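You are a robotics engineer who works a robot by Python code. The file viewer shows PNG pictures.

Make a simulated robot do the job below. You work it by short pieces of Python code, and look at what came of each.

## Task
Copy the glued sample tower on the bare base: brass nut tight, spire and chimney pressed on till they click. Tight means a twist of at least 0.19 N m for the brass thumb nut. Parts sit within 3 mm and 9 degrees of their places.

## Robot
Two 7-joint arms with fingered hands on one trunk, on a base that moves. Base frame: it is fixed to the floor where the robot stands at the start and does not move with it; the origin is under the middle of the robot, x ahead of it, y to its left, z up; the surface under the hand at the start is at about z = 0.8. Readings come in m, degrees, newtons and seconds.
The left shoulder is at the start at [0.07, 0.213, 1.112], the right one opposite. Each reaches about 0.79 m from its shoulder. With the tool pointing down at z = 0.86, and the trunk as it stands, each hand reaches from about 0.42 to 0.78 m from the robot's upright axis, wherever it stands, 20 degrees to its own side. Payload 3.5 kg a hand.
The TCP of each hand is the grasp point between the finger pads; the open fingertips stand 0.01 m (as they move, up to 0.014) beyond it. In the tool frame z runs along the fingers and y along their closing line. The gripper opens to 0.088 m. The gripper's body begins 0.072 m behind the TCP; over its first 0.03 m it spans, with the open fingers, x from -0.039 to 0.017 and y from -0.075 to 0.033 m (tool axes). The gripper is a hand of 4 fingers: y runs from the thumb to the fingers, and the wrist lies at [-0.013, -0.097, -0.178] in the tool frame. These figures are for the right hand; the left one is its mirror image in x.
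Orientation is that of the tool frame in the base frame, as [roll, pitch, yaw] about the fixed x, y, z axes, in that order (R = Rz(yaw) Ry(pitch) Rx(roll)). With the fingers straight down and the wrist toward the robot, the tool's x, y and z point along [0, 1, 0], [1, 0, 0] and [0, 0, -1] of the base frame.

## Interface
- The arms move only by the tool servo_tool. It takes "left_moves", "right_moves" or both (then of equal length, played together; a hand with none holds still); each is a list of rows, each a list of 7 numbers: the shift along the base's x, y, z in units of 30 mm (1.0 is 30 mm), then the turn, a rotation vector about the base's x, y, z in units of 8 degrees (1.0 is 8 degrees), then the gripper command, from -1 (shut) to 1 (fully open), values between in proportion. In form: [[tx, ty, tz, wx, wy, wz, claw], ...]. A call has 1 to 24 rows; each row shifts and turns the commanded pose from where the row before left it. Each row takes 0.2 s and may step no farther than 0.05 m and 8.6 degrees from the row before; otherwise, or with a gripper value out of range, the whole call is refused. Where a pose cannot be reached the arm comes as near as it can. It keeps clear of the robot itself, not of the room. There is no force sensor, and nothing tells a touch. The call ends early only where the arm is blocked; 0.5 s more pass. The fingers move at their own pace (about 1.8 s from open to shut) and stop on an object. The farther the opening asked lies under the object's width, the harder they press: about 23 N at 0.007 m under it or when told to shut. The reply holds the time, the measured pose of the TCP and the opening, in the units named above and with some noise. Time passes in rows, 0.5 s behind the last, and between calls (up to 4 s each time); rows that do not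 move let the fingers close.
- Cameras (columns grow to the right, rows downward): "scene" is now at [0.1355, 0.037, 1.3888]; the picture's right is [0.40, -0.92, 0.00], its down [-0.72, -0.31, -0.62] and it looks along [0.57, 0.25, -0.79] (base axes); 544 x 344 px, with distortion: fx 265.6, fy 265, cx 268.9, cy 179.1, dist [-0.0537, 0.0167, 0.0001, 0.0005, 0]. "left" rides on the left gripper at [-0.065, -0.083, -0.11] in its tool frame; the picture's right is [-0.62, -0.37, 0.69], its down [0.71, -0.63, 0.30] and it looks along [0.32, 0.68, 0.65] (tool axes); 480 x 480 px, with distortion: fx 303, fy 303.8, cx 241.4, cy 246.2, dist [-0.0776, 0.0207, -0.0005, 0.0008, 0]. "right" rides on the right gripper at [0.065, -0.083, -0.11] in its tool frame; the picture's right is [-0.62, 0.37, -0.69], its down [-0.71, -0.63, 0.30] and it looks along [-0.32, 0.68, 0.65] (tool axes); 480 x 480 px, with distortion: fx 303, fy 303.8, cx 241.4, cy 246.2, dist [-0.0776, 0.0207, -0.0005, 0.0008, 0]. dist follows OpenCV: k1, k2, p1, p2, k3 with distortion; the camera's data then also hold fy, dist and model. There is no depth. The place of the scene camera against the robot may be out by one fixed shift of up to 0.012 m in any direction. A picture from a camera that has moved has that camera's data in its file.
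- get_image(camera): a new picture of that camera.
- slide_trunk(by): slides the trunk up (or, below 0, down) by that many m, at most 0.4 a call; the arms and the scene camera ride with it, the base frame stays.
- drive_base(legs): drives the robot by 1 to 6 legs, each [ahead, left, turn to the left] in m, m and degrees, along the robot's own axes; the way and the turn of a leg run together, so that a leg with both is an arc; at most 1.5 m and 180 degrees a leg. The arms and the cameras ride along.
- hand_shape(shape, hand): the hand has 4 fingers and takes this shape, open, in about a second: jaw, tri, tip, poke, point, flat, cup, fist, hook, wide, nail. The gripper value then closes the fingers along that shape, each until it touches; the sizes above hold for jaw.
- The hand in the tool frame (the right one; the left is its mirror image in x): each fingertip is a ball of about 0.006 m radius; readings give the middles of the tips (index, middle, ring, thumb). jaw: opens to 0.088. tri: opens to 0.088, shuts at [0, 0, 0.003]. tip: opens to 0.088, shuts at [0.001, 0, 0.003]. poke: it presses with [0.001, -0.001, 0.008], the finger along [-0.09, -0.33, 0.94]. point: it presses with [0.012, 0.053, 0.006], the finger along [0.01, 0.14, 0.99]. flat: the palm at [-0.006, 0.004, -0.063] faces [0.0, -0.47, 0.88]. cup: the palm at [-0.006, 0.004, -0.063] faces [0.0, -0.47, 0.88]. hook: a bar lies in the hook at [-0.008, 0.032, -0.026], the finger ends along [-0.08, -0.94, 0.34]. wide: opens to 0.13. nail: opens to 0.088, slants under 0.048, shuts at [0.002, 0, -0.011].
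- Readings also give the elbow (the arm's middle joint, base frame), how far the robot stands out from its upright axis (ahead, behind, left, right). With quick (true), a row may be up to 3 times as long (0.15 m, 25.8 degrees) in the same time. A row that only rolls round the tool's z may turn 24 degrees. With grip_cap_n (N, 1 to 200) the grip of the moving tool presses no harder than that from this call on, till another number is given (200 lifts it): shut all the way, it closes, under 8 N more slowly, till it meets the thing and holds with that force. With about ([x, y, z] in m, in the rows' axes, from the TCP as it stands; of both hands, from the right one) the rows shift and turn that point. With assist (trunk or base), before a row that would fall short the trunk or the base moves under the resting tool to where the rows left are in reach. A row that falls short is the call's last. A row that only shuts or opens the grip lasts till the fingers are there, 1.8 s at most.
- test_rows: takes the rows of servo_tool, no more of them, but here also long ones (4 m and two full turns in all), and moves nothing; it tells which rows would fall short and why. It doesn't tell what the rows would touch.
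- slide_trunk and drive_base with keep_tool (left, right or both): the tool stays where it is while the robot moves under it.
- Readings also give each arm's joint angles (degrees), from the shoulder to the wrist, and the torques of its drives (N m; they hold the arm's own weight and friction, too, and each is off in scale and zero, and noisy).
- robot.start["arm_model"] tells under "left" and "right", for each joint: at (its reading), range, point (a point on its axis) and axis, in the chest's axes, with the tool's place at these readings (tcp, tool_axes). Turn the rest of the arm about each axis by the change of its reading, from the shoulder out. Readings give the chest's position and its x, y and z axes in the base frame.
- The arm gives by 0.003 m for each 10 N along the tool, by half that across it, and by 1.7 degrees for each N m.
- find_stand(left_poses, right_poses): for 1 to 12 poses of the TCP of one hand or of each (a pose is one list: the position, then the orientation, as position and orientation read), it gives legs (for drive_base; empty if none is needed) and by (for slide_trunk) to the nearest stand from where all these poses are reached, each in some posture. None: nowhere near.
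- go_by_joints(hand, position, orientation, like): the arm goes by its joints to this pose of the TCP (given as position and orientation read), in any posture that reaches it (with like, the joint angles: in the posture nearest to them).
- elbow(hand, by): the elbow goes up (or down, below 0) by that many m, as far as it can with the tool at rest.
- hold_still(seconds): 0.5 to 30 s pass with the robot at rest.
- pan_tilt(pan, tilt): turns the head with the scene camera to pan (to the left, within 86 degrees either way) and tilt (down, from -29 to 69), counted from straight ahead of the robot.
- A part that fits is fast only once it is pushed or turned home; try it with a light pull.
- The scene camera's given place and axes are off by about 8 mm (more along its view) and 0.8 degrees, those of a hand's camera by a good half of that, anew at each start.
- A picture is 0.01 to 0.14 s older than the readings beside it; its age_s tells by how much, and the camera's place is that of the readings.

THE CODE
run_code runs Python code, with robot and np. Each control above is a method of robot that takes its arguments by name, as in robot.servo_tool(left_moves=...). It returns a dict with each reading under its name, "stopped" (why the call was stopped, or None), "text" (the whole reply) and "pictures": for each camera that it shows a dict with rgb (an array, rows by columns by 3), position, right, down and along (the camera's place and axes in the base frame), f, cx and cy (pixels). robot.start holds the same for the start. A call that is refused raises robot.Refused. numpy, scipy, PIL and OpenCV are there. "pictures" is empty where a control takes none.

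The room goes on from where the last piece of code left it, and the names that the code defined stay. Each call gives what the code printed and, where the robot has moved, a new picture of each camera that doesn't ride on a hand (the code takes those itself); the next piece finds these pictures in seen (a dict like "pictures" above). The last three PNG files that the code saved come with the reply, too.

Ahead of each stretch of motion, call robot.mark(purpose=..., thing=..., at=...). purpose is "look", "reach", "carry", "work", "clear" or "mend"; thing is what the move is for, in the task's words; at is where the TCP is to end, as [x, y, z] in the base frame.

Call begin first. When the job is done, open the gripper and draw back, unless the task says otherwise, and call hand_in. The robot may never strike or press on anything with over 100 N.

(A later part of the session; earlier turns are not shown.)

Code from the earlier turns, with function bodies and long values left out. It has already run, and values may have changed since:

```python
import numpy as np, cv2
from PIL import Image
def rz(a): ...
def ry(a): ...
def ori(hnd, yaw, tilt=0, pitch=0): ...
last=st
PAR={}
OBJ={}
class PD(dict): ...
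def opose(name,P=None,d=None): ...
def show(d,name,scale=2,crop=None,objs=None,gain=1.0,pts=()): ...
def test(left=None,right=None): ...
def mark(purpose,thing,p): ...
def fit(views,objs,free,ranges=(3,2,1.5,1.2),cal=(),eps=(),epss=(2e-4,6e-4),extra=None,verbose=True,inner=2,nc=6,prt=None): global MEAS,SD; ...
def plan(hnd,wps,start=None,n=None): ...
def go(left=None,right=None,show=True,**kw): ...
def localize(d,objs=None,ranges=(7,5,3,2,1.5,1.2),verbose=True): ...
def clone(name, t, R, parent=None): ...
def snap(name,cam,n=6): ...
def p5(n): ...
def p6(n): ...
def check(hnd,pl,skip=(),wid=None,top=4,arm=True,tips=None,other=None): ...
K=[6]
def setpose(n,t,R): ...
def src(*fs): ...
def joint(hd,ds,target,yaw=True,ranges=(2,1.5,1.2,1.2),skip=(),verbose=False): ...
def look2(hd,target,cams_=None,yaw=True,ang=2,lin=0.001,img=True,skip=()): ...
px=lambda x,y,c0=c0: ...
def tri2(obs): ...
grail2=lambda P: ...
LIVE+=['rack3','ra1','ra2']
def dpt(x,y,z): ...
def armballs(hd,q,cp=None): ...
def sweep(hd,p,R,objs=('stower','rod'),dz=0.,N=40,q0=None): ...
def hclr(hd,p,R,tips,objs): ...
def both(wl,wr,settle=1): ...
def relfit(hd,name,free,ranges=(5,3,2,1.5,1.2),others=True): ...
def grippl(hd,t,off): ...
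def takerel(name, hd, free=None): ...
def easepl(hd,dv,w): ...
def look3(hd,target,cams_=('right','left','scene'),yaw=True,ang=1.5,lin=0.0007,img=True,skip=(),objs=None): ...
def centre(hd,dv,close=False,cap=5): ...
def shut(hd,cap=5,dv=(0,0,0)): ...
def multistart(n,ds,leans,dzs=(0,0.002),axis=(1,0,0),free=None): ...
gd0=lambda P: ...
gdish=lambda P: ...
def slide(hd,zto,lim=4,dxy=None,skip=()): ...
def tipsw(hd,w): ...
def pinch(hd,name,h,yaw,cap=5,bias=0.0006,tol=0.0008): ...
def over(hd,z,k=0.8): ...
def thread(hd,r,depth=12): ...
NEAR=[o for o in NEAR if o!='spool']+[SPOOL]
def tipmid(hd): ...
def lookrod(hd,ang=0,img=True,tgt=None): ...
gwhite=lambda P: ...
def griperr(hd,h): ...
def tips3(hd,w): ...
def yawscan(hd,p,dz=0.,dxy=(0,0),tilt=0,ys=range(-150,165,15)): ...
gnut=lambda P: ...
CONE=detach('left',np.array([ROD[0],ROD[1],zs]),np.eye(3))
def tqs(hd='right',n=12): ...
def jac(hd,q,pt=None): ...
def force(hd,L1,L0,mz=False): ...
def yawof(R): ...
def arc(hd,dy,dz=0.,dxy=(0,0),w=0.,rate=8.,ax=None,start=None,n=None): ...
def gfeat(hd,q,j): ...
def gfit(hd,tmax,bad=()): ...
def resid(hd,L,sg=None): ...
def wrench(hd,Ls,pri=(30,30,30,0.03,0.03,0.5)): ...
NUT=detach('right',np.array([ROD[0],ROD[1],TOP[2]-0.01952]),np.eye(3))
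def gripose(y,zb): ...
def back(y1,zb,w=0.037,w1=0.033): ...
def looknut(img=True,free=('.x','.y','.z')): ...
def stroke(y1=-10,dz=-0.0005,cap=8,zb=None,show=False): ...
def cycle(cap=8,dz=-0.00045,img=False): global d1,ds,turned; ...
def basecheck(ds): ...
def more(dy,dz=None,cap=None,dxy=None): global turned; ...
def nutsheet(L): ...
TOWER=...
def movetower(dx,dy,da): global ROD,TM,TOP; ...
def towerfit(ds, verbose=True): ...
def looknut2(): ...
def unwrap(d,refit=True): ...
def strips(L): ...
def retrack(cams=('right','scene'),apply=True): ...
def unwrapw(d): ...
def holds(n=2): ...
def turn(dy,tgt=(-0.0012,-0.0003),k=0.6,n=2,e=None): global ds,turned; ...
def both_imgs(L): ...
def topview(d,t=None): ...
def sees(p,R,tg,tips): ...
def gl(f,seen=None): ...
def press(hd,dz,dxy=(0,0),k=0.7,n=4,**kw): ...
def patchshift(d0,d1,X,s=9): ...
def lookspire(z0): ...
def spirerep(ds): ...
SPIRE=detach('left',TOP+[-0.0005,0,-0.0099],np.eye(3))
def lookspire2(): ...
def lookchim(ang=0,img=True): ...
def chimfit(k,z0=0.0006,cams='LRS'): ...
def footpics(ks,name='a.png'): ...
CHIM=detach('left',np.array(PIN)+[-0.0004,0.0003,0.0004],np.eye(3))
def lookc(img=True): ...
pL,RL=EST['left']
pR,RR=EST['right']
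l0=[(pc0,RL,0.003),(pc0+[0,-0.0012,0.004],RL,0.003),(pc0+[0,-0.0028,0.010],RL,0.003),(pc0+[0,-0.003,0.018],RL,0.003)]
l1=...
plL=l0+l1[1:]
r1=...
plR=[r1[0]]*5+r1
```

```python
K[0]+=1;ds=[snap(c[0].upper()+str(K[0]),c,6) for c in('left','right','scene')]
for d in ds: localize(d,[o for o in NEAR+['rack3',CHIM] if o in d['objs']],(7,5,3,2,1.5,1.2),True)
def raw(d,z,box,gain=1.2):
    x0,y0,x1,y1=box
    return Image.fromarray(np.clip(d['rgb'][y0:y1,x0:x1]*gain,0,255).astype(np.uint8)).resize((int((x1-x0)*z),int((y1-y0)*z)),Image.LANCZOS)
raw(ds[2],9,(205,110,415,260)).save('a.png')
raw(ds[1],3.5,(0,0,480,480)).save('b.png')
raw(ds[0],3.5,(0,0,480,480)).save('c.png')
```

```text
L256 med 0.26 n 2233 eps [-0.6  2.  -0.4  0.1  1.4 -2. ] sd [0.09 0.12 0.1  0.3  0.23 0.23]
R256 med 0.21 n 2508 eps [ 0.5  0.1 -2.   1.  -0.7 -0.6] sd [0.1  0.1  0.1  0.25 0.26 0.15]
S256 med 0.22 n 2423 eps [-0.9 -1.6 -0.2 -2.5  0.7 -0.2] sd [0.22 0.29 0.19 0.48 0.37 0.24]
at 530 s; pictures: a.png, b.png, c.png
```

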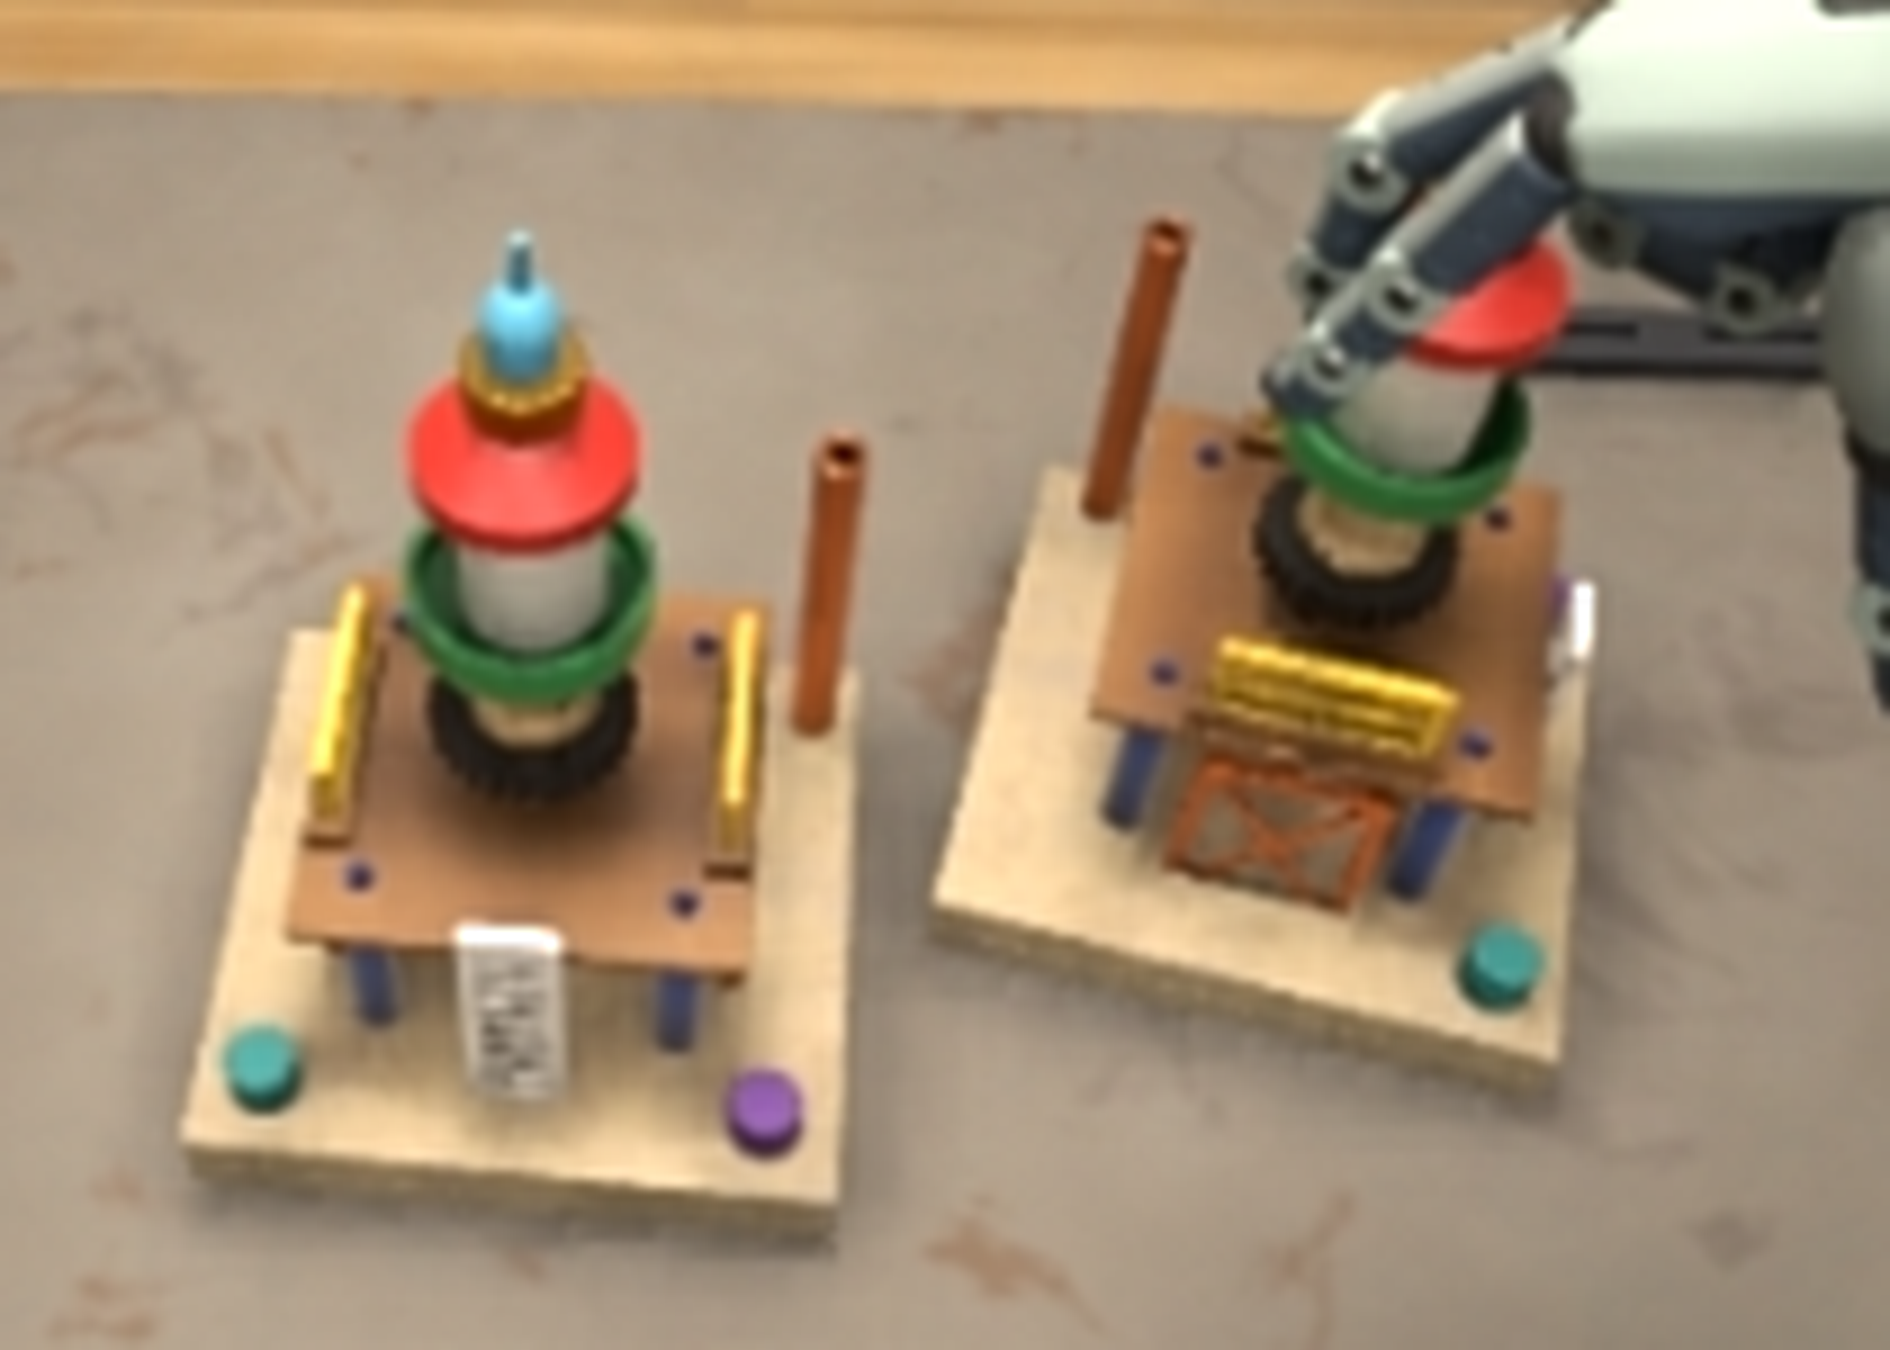

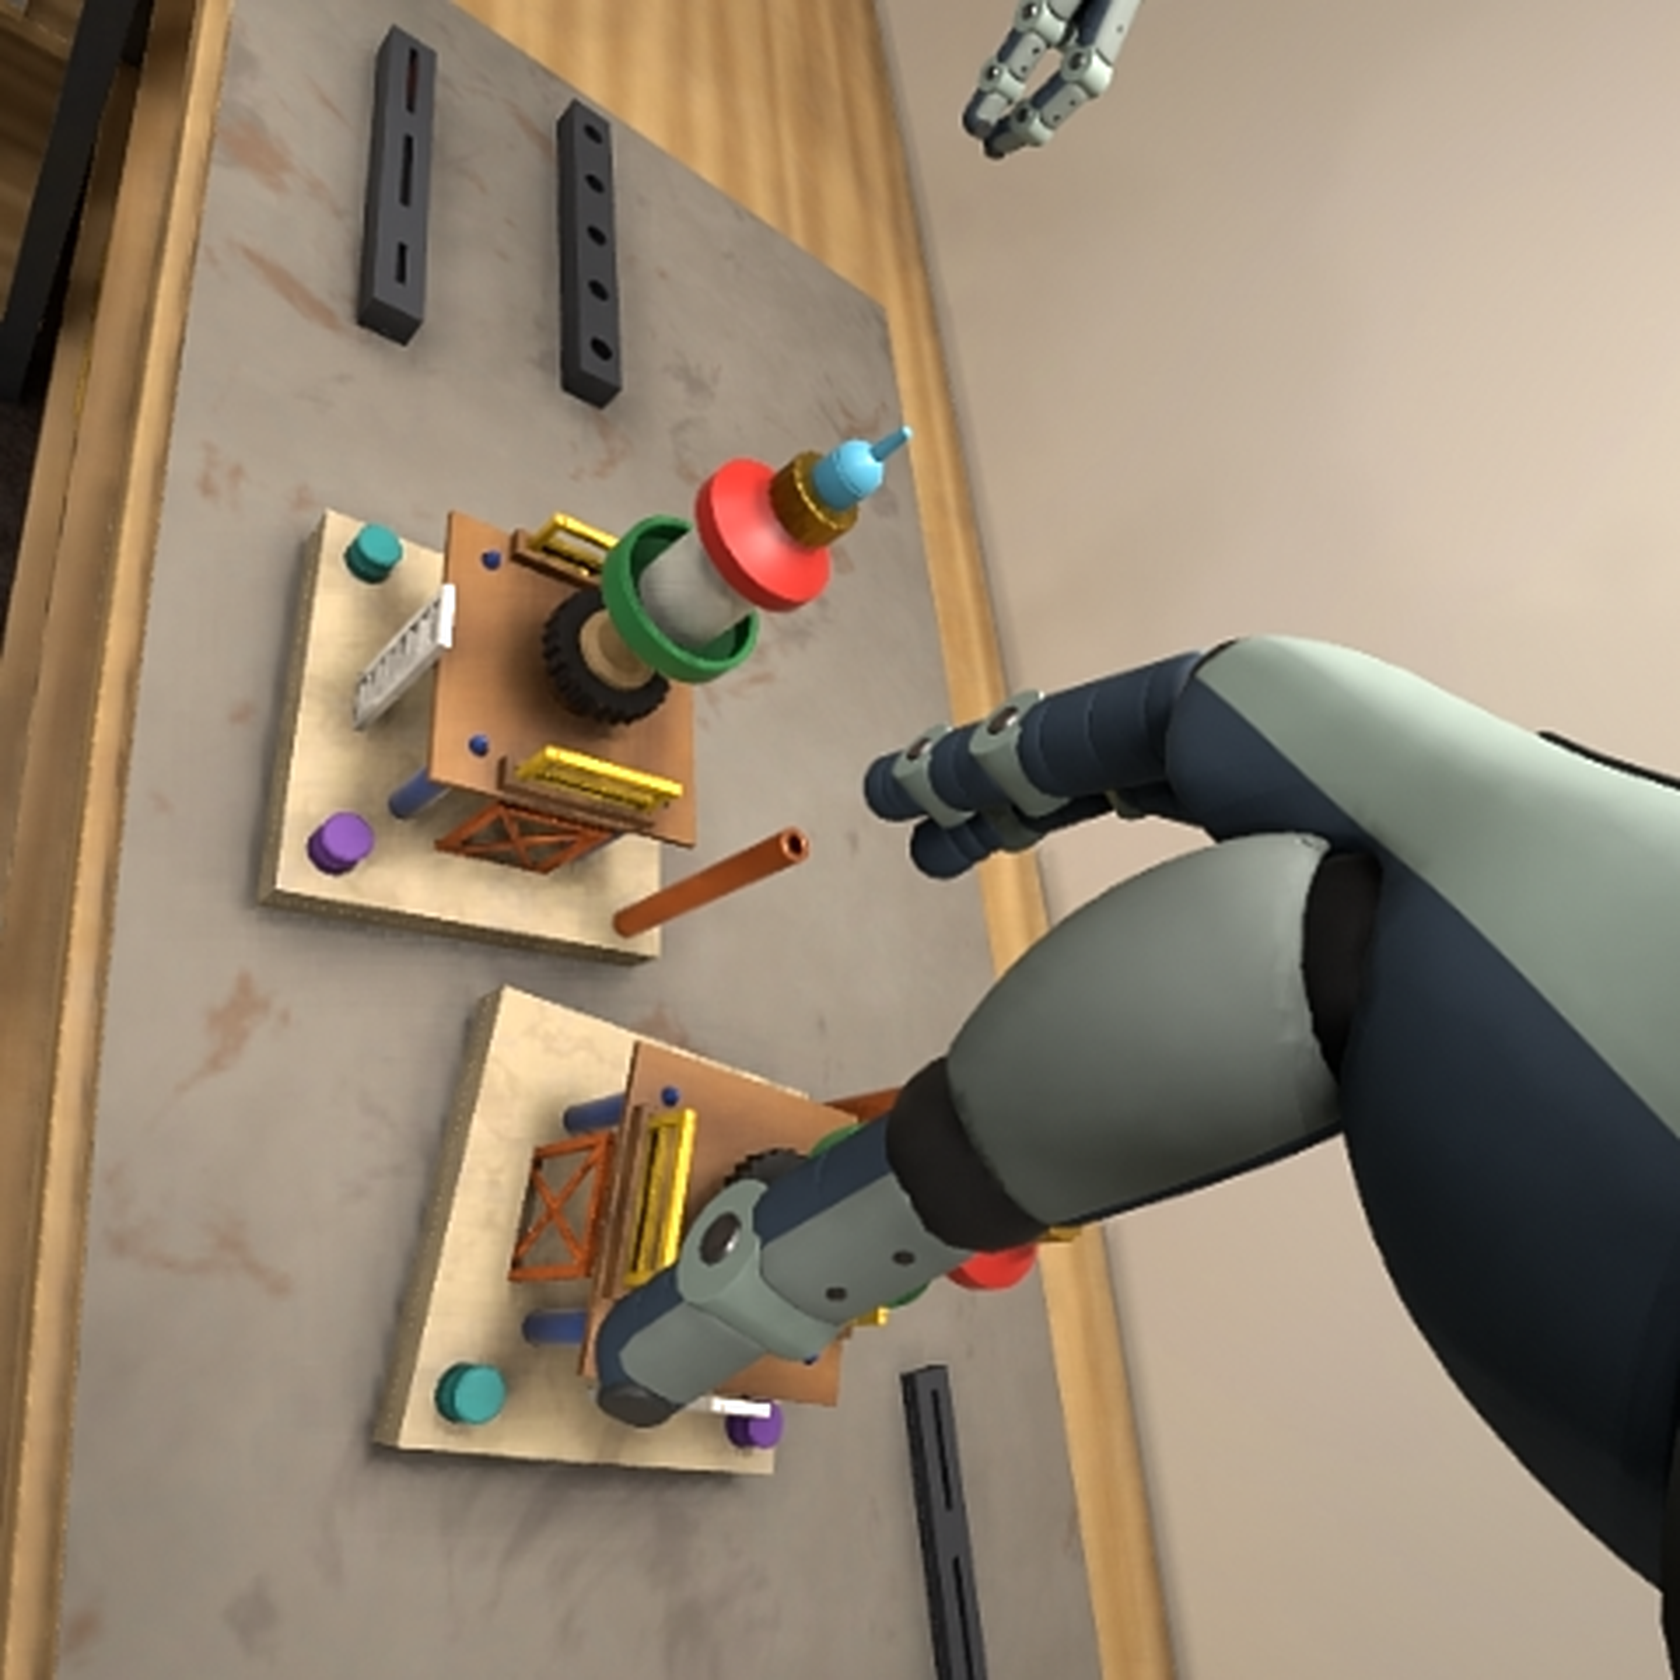

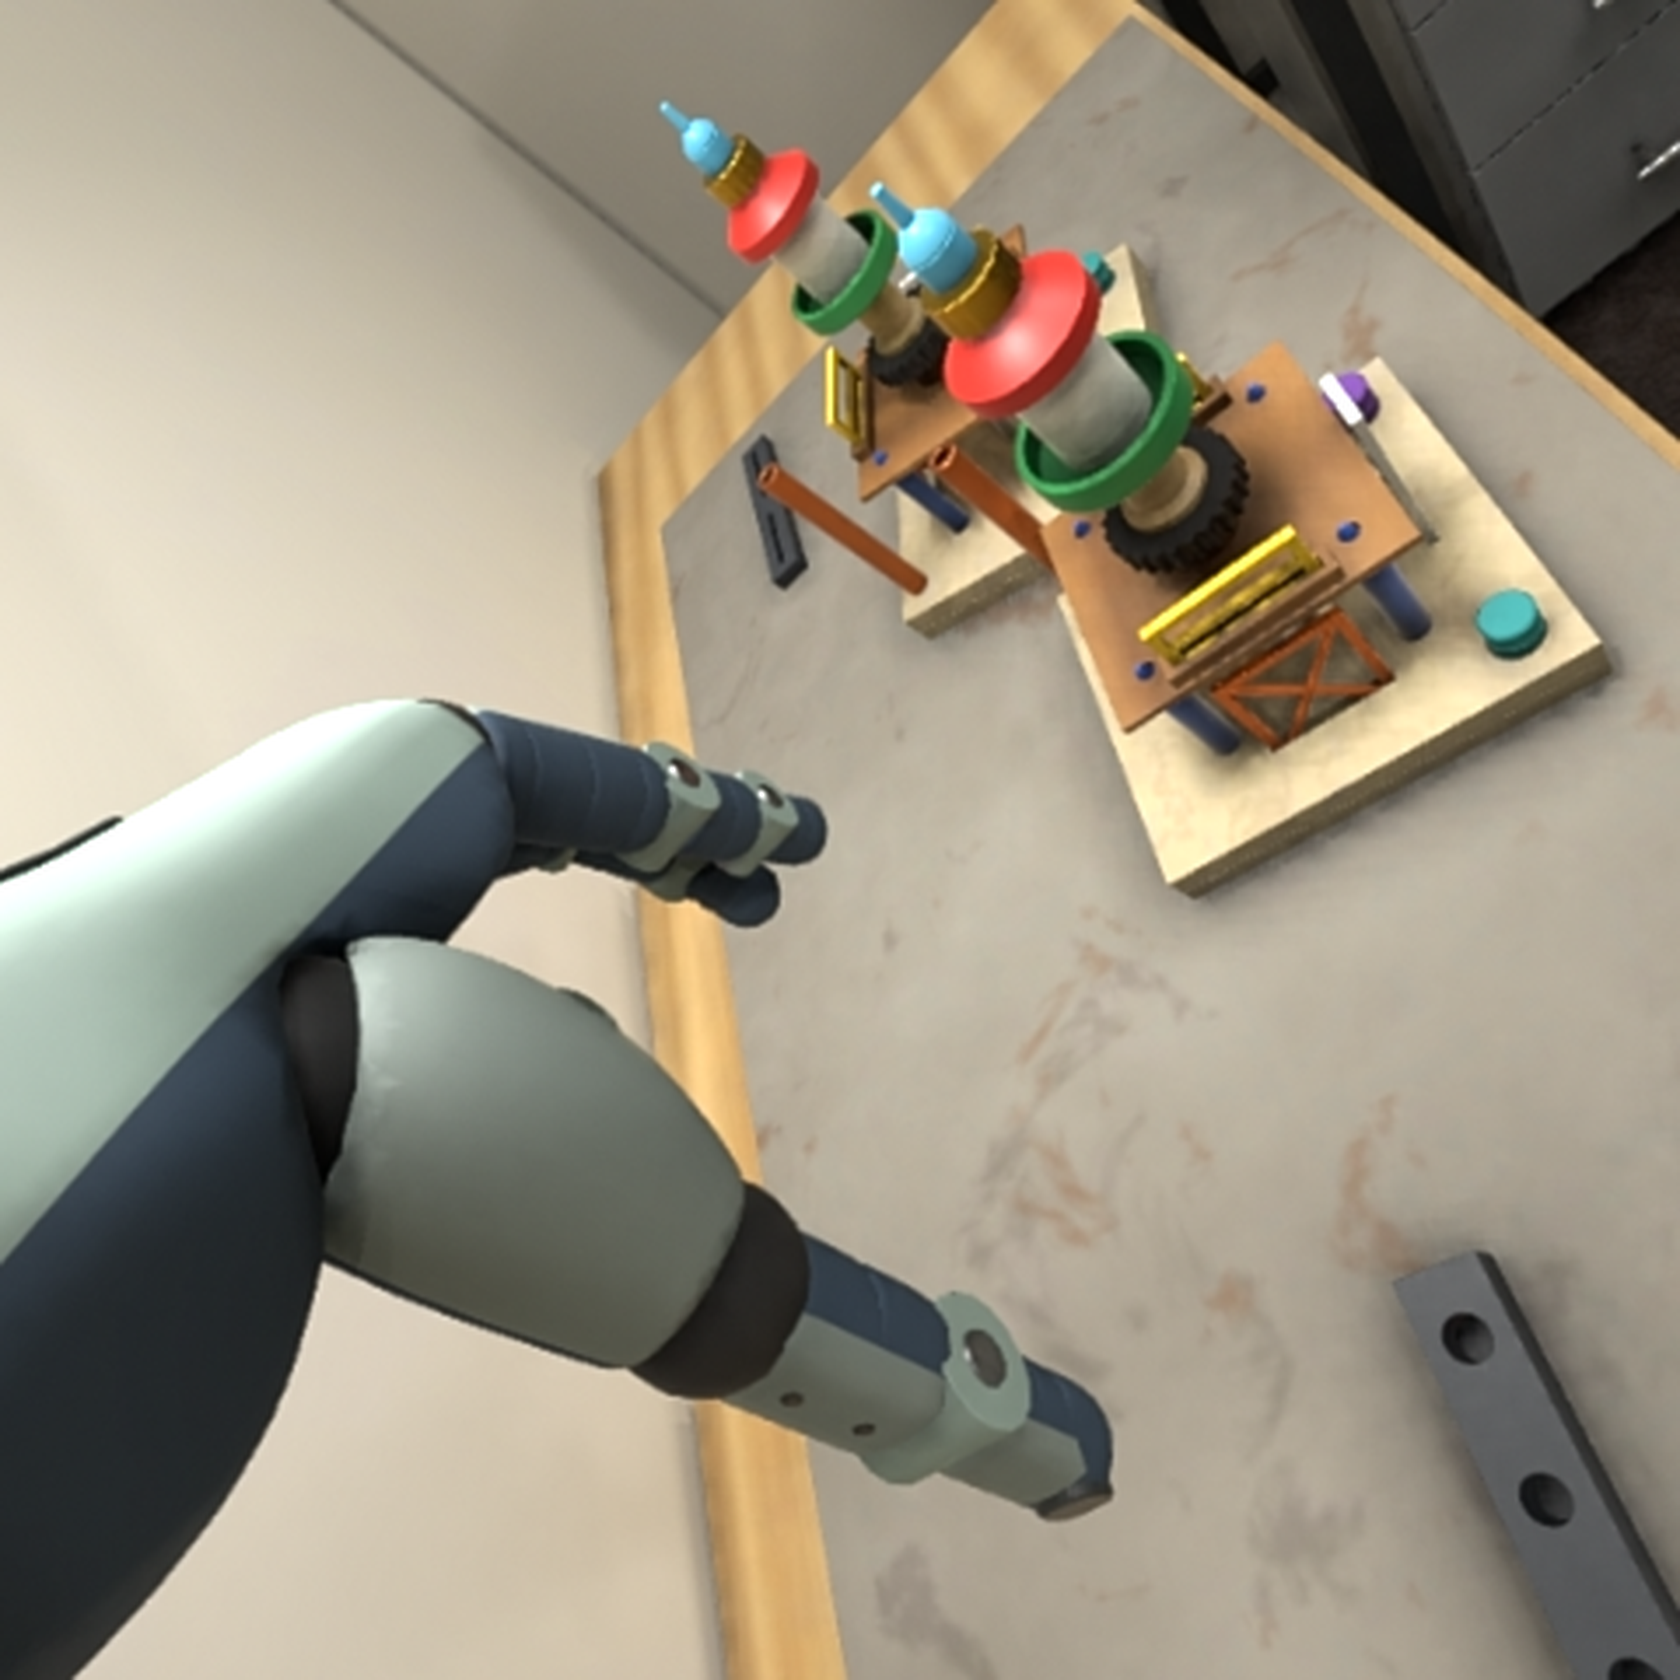

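```python
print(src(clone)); print(LIVE)
bt,bR=opose('base');st,sR=opose('sbase');print(bt,np.degrees(np.arctan2(bR[1,0],bR[0,0])),st,np.degrees(np.arctan2(sR[1,0],sR[0,0])))
print(OBJ['base']['geo'](PD())[:3]);print(OBJ['sbase']['geo'](PD())[:3])
parts=[n for n in TOWER if n not in('base','rod','pin')]+[CHIM]
for n in parts:
    t0,R0=opose(n)
    free=[k for k in p6(n) if k in PAR] if OBJ[n].get('kind') in('truss','rail','lad','deck','tr','ra') or n[:2] in('tr','la','ra','de') else [k for k in p5(n) if k in PAR]
    keep={k:PAR[k] for k in free}
    fit(ds,[n],free,ranges=(2.5,2,1.5,1.2),verbose=False)
    t,R=opose(n);r=np.concatenate([m['r'] for m in MEAS])
    Rb=bR.T@R
    print('%-9s base-rel mm'%n,np.round(bR.T@(t-bt)*1e3,1),'moved',np.round((t-t0)*1e3,1),'tilt',np.round(np.degrees(Rb[:2,2]),1),'yaw %.1f'%np.degrees(np.arctan2(Rb[1,0],Rb[0,0])),'med %.2f n %d'%(np.median(np.abs(r)),len(r)),'sd z %.2f'%(SD.get(('p',n+'.z'),0)*1e3))
```

```text
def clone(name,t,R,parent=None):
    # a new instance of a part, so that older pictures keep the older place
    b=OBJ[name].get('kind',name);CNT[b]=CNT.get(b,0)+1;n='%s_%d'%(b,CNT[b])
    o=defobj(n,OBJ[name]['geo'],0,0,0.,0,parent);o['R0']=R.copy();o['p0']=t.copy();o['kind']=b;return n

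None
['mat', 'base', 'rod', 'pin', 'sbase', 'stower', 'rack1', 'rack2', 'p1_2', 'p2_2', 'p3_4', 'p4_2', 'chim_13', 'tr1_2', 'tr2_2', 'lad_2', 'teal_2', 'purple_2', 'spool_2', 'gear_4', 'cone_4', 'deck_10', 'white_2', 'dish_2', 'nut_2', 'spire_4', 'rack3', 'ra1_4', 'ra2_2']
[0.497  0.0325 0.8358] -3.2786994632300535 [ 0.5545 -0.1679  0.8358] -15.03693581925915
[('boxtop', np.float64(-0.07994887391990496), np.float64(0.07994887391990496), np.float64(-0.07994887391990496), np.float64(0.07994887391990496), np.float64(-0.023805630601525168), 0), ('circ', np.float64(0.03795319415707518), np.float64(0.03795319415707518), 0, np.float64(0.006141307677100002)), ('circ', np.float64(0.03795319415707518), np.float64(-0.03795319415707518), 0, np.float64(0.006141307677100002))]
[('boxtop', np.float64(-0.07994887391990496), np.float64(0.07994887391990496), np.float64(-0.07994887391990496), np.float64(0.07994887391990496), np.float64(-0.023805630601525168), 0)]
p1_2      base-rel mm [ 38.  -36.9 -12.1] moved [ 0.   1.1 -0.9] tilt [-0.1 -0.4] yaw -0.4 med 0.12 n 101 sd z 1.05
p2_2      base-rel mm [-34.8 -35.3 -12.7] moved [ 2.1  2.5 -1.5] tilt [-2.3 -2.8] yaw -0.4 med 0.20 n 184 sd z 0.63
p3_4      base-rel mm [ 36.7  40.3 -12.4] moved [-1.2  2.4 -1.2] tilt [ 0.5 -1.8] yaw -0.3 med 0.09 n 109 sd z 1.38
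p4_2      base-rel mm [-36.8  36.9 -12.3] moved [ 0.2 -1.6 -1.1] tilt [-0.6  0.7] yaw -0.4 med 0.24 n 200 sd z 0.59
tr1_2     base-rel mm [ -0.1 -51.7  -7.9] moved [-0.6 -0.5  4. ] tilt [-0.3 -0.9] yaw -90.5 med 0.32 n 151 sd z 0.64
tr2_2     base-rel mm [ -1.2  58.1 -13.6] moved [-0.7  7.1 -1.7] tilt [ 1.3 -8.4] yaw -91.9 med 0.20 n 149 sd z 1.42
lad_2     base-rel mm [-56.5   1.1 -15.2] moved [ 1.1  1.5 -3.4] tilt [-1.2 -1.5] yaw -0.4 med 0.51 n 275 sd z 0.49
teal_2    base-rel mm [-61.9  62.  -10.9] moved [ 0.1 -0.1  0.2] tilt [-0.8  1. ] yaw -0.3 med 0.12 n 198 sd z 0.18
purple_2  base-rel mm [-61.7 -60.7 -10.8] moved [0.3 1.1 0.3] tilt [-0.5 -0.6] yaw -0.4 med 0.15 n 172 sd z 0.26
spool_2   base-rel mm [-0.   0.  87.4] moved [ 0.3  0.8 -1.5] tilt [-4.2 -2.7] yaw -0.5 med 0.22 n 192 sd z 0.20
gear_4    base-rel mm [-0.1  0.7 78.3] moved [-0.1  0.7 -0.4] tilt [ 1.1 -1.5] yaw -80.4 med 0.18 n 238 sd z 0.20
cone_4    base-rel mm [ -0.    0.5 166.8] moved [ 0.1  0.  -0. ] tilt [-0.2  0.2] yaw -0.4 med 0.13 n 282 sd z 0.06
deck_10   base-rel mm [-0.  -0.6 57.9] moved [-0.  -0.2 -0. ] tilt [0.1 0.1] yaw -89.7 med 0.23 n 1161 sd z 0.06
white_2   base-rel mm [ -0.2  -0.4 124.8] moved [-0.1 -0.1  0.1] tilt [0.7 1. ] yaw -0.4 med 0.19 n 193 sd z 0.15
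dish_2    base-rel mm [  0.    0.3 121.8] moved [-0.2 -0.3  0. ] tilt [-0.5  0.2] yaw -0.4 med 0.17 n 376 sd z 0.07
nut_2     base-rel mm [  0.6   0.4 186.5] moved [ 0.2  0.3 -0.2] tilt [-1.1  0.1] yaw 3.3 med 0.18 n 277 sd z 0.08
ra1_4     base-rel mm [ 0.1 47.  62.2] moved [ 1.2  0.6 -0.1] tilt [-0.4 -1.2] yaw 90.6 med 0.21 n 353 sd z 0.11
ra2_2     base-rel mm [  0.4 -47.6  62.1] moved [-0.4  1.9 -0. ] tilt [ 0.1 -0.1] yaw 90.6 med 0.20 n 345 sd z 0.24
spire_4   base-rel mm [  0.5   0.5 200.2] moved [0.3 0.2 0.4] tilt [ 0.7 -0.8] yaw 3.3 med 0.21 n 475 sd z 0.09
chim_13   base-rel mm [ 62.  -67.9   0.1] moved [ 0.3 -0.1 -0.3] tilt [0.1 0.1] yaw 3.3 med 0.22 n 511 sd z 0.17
at 530 s; pictures: none, as the robot has not moved
```

```python
for n,p,y in (('tr1_2',(0,-0.0512,-0.0119),-90),('tr2_2',(0,0.0512,-0.0119),-90),('lad_2',(-0.0575,0,-0.0118),0),('p1_2',(0.038,-0.038,-0.0112),0),('p2_2',(-0.038,-0.038,-0.0112),0),('p3_4',(0.038,0.038,-0.0112),0),('p4_2',(-0.038,0.038,-0.0112),0),('spool_2',(0,0,0.0889),0)):
    setpose(n,bt+bR@np.array(p),bR@rz(y))
sRq=sR@rz(90)
SCL={}
for n in parts:
    t,R=opose(n);SCL[n]=clone(n,st+sRq@(bR.T@(t-bt)),sRq@bR.T@R)
sv=[d['objs'] for d in ds]
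for d in ds: d['objs']=[o for o in d['objs'] if o!='stower']+list(SCL.values())
show(ds[1],None,8,(70,115,270,285),gain=1.2).save('a.png')
show(ds[0],None,7,(180,20,470,265),gain=1.2).resize((1900,1605)).save('b.png')
show(ds[2],None,10,(215,125,395,255),gain=1.2).save('c.png')
```

```text
at 530 s; pictures: a.png, b.png, c.png
```

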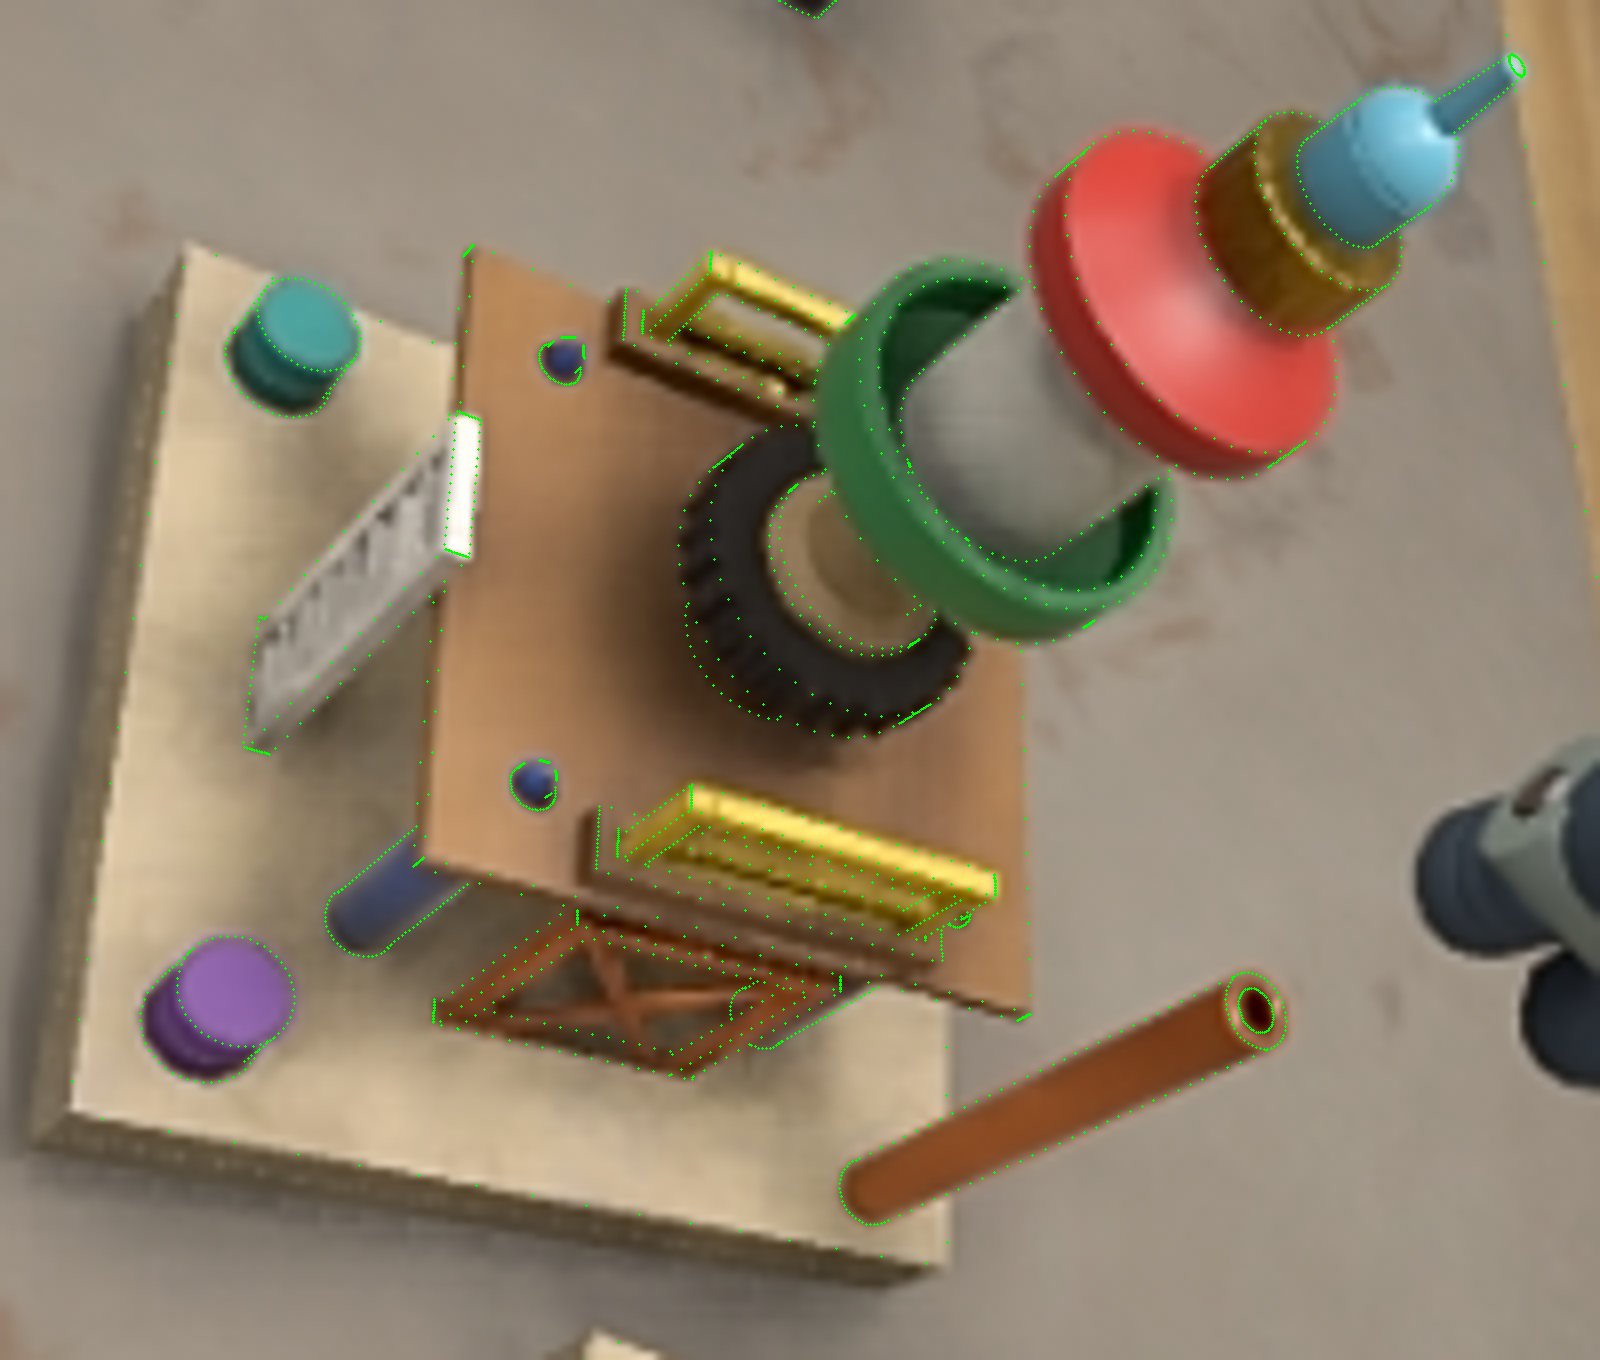

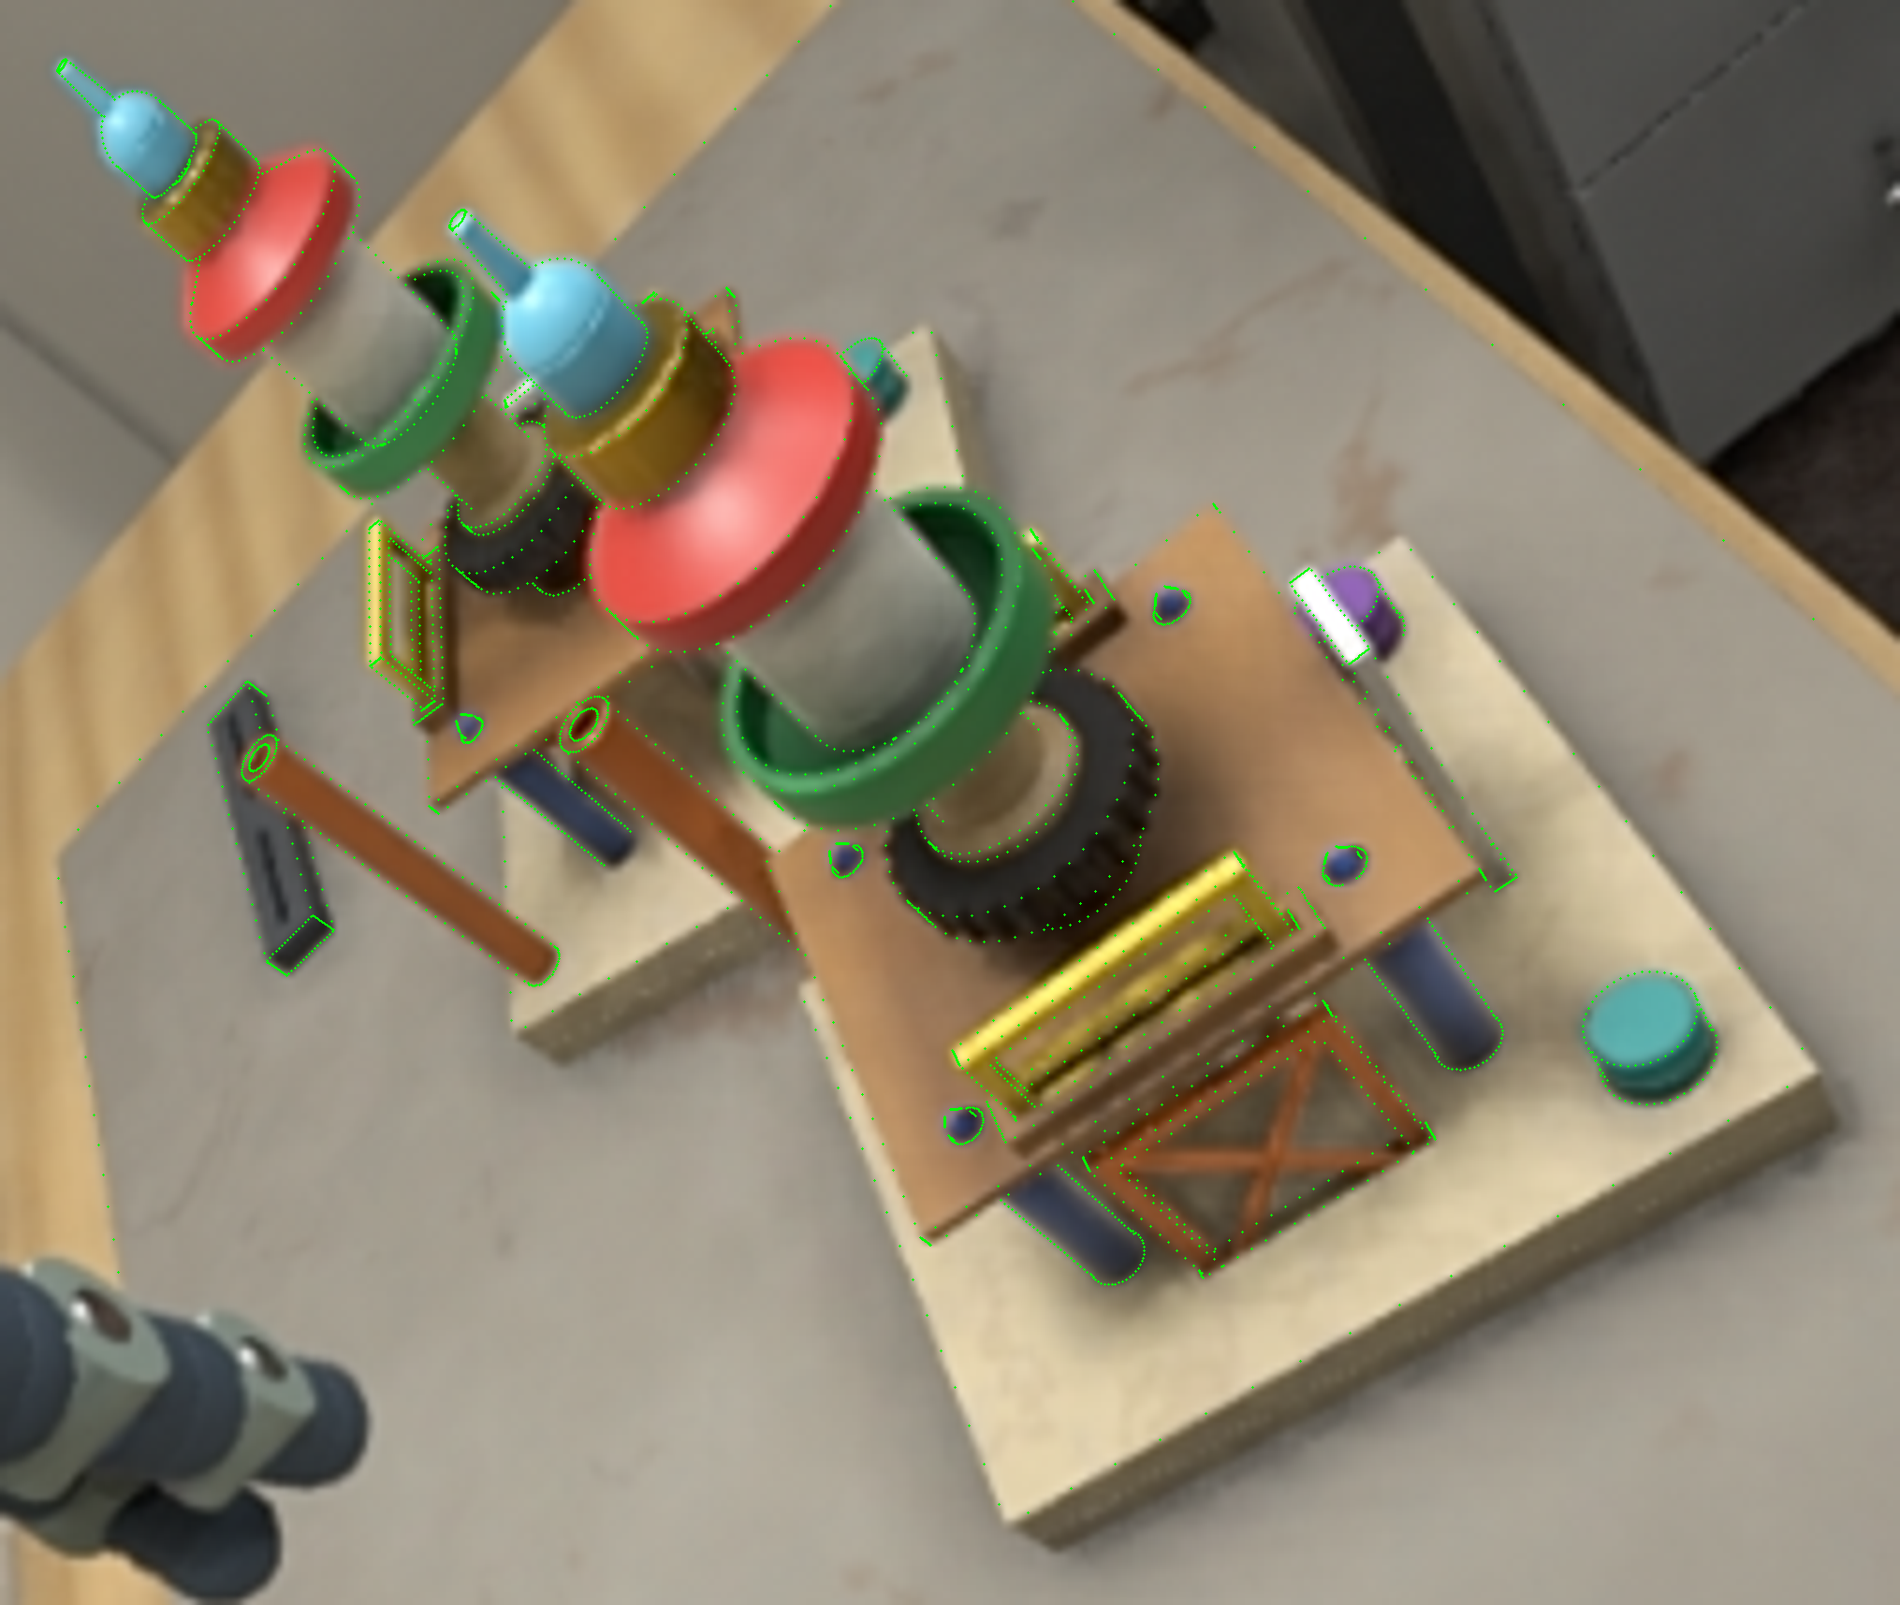

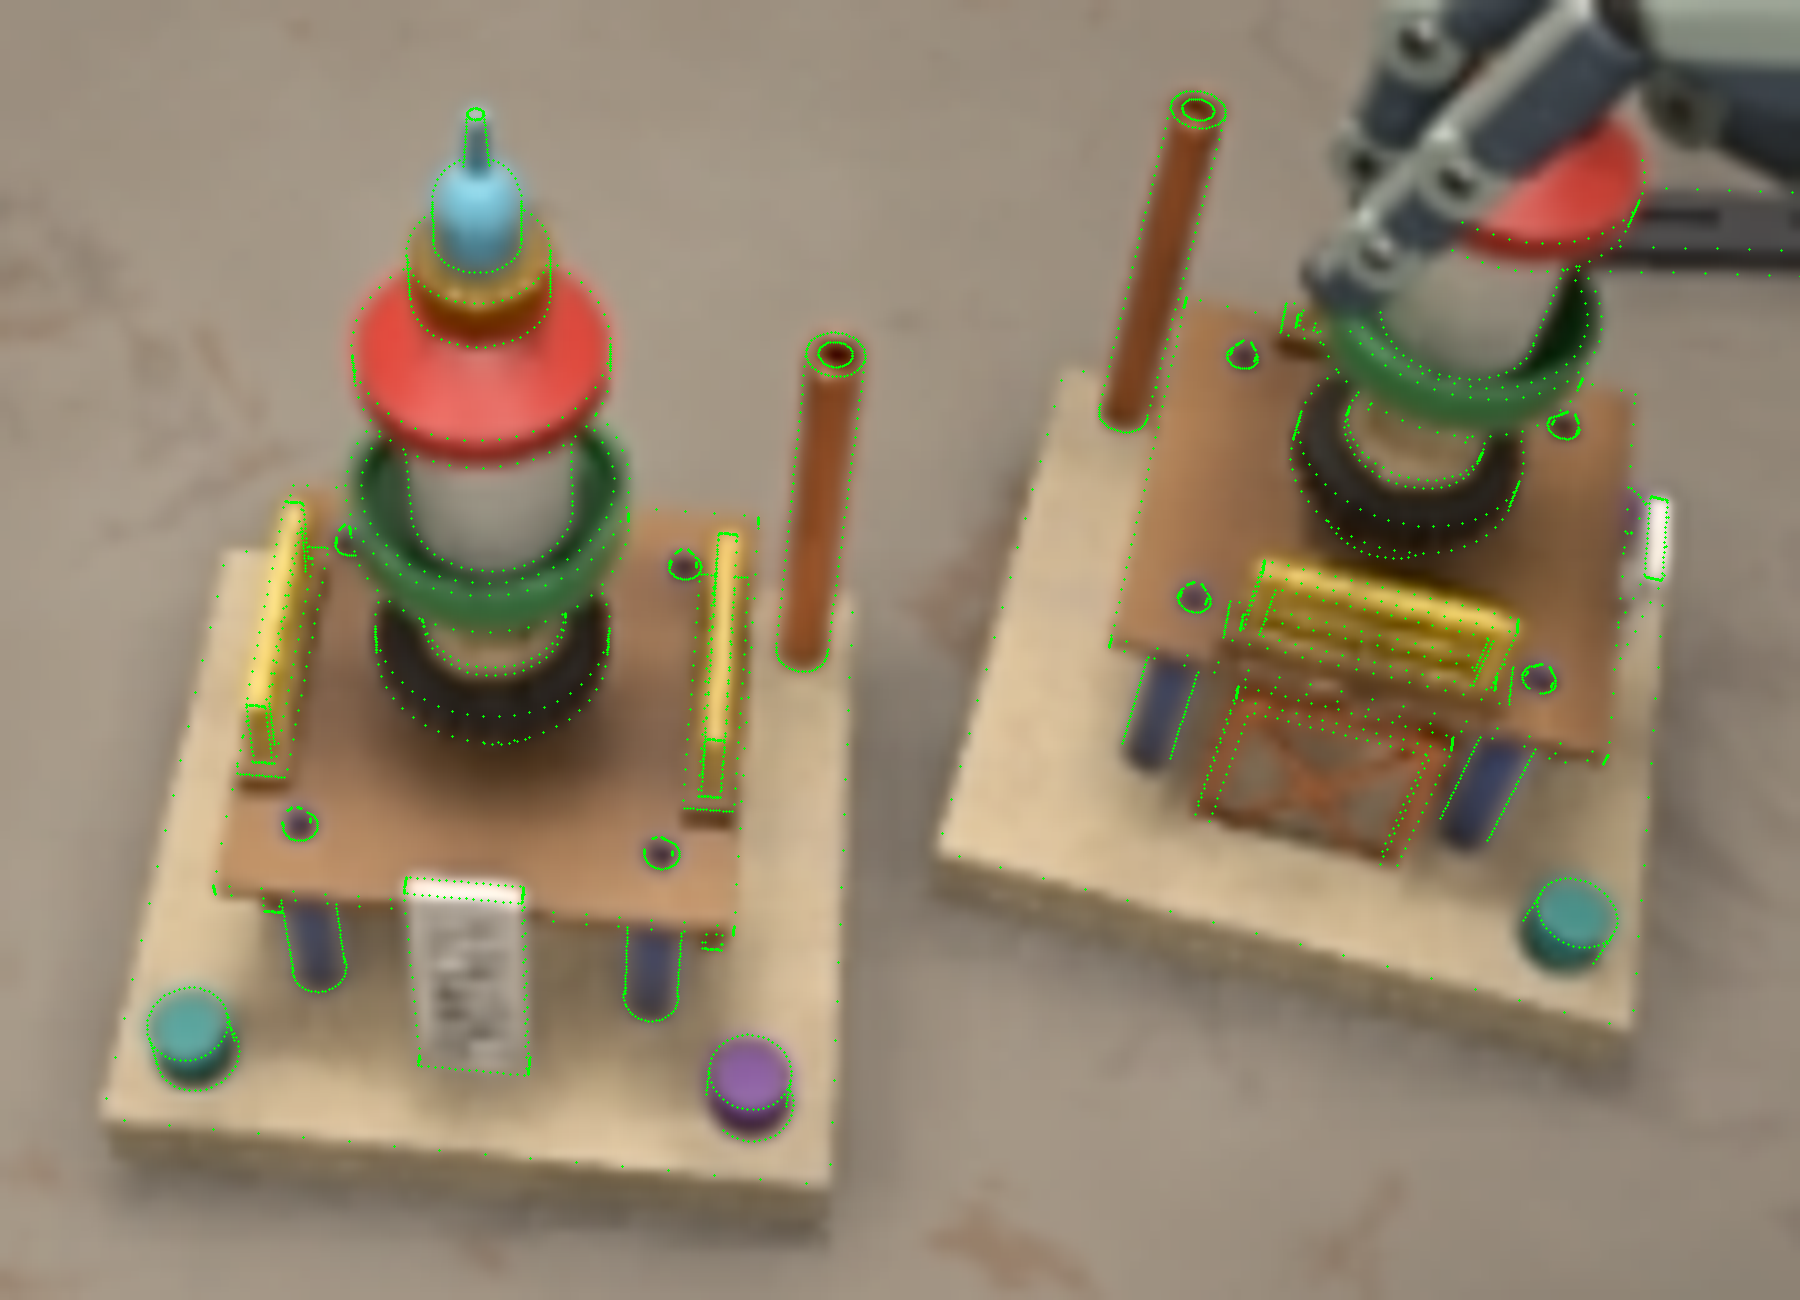

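```python
for n in (CONE,NUT,SPIRE,CHIM):
    out=[]
    for m,b in ((n,bt),(SCL[n],st)):
        fr=[m+'.z',m+'.x',m+'.y']
        keep={k:PAR[k] for k in fr}
        fit(ds,[m],[m+'.z'],ranges=(2,1.5,1.2),verbose=False);z1=(opose(m)[0][2]-b[2])*1e3
        fit(ds[:1],[m],[m+'.z'],ranges=(2,1.5,1.2),verbose=False);z2=(opose(m)[0][2]-b[2])*1e3
        PAR.update(keep);out.append('%.2f / %.2f'%(z1,z2))
    print(n,'mine',out[0],' sample',out[1])
print(last['left_grip_width'],last['right_grip_width'])
```

```text
cone_4 mine 166.78 / 166.80  sample 167.91 / 167.82
nut_2 mine 186.46 / 186.45  sample 186.81 / 186.83
spire_4 mine 200.19 / 200.14  sample 199.93 / 199.75
chim_13 mine 0.06 / -0.04  sample 0.87 / 1.08
0.0877 0.0859
at 530 s; pictures: none, as the robot has not moved
```

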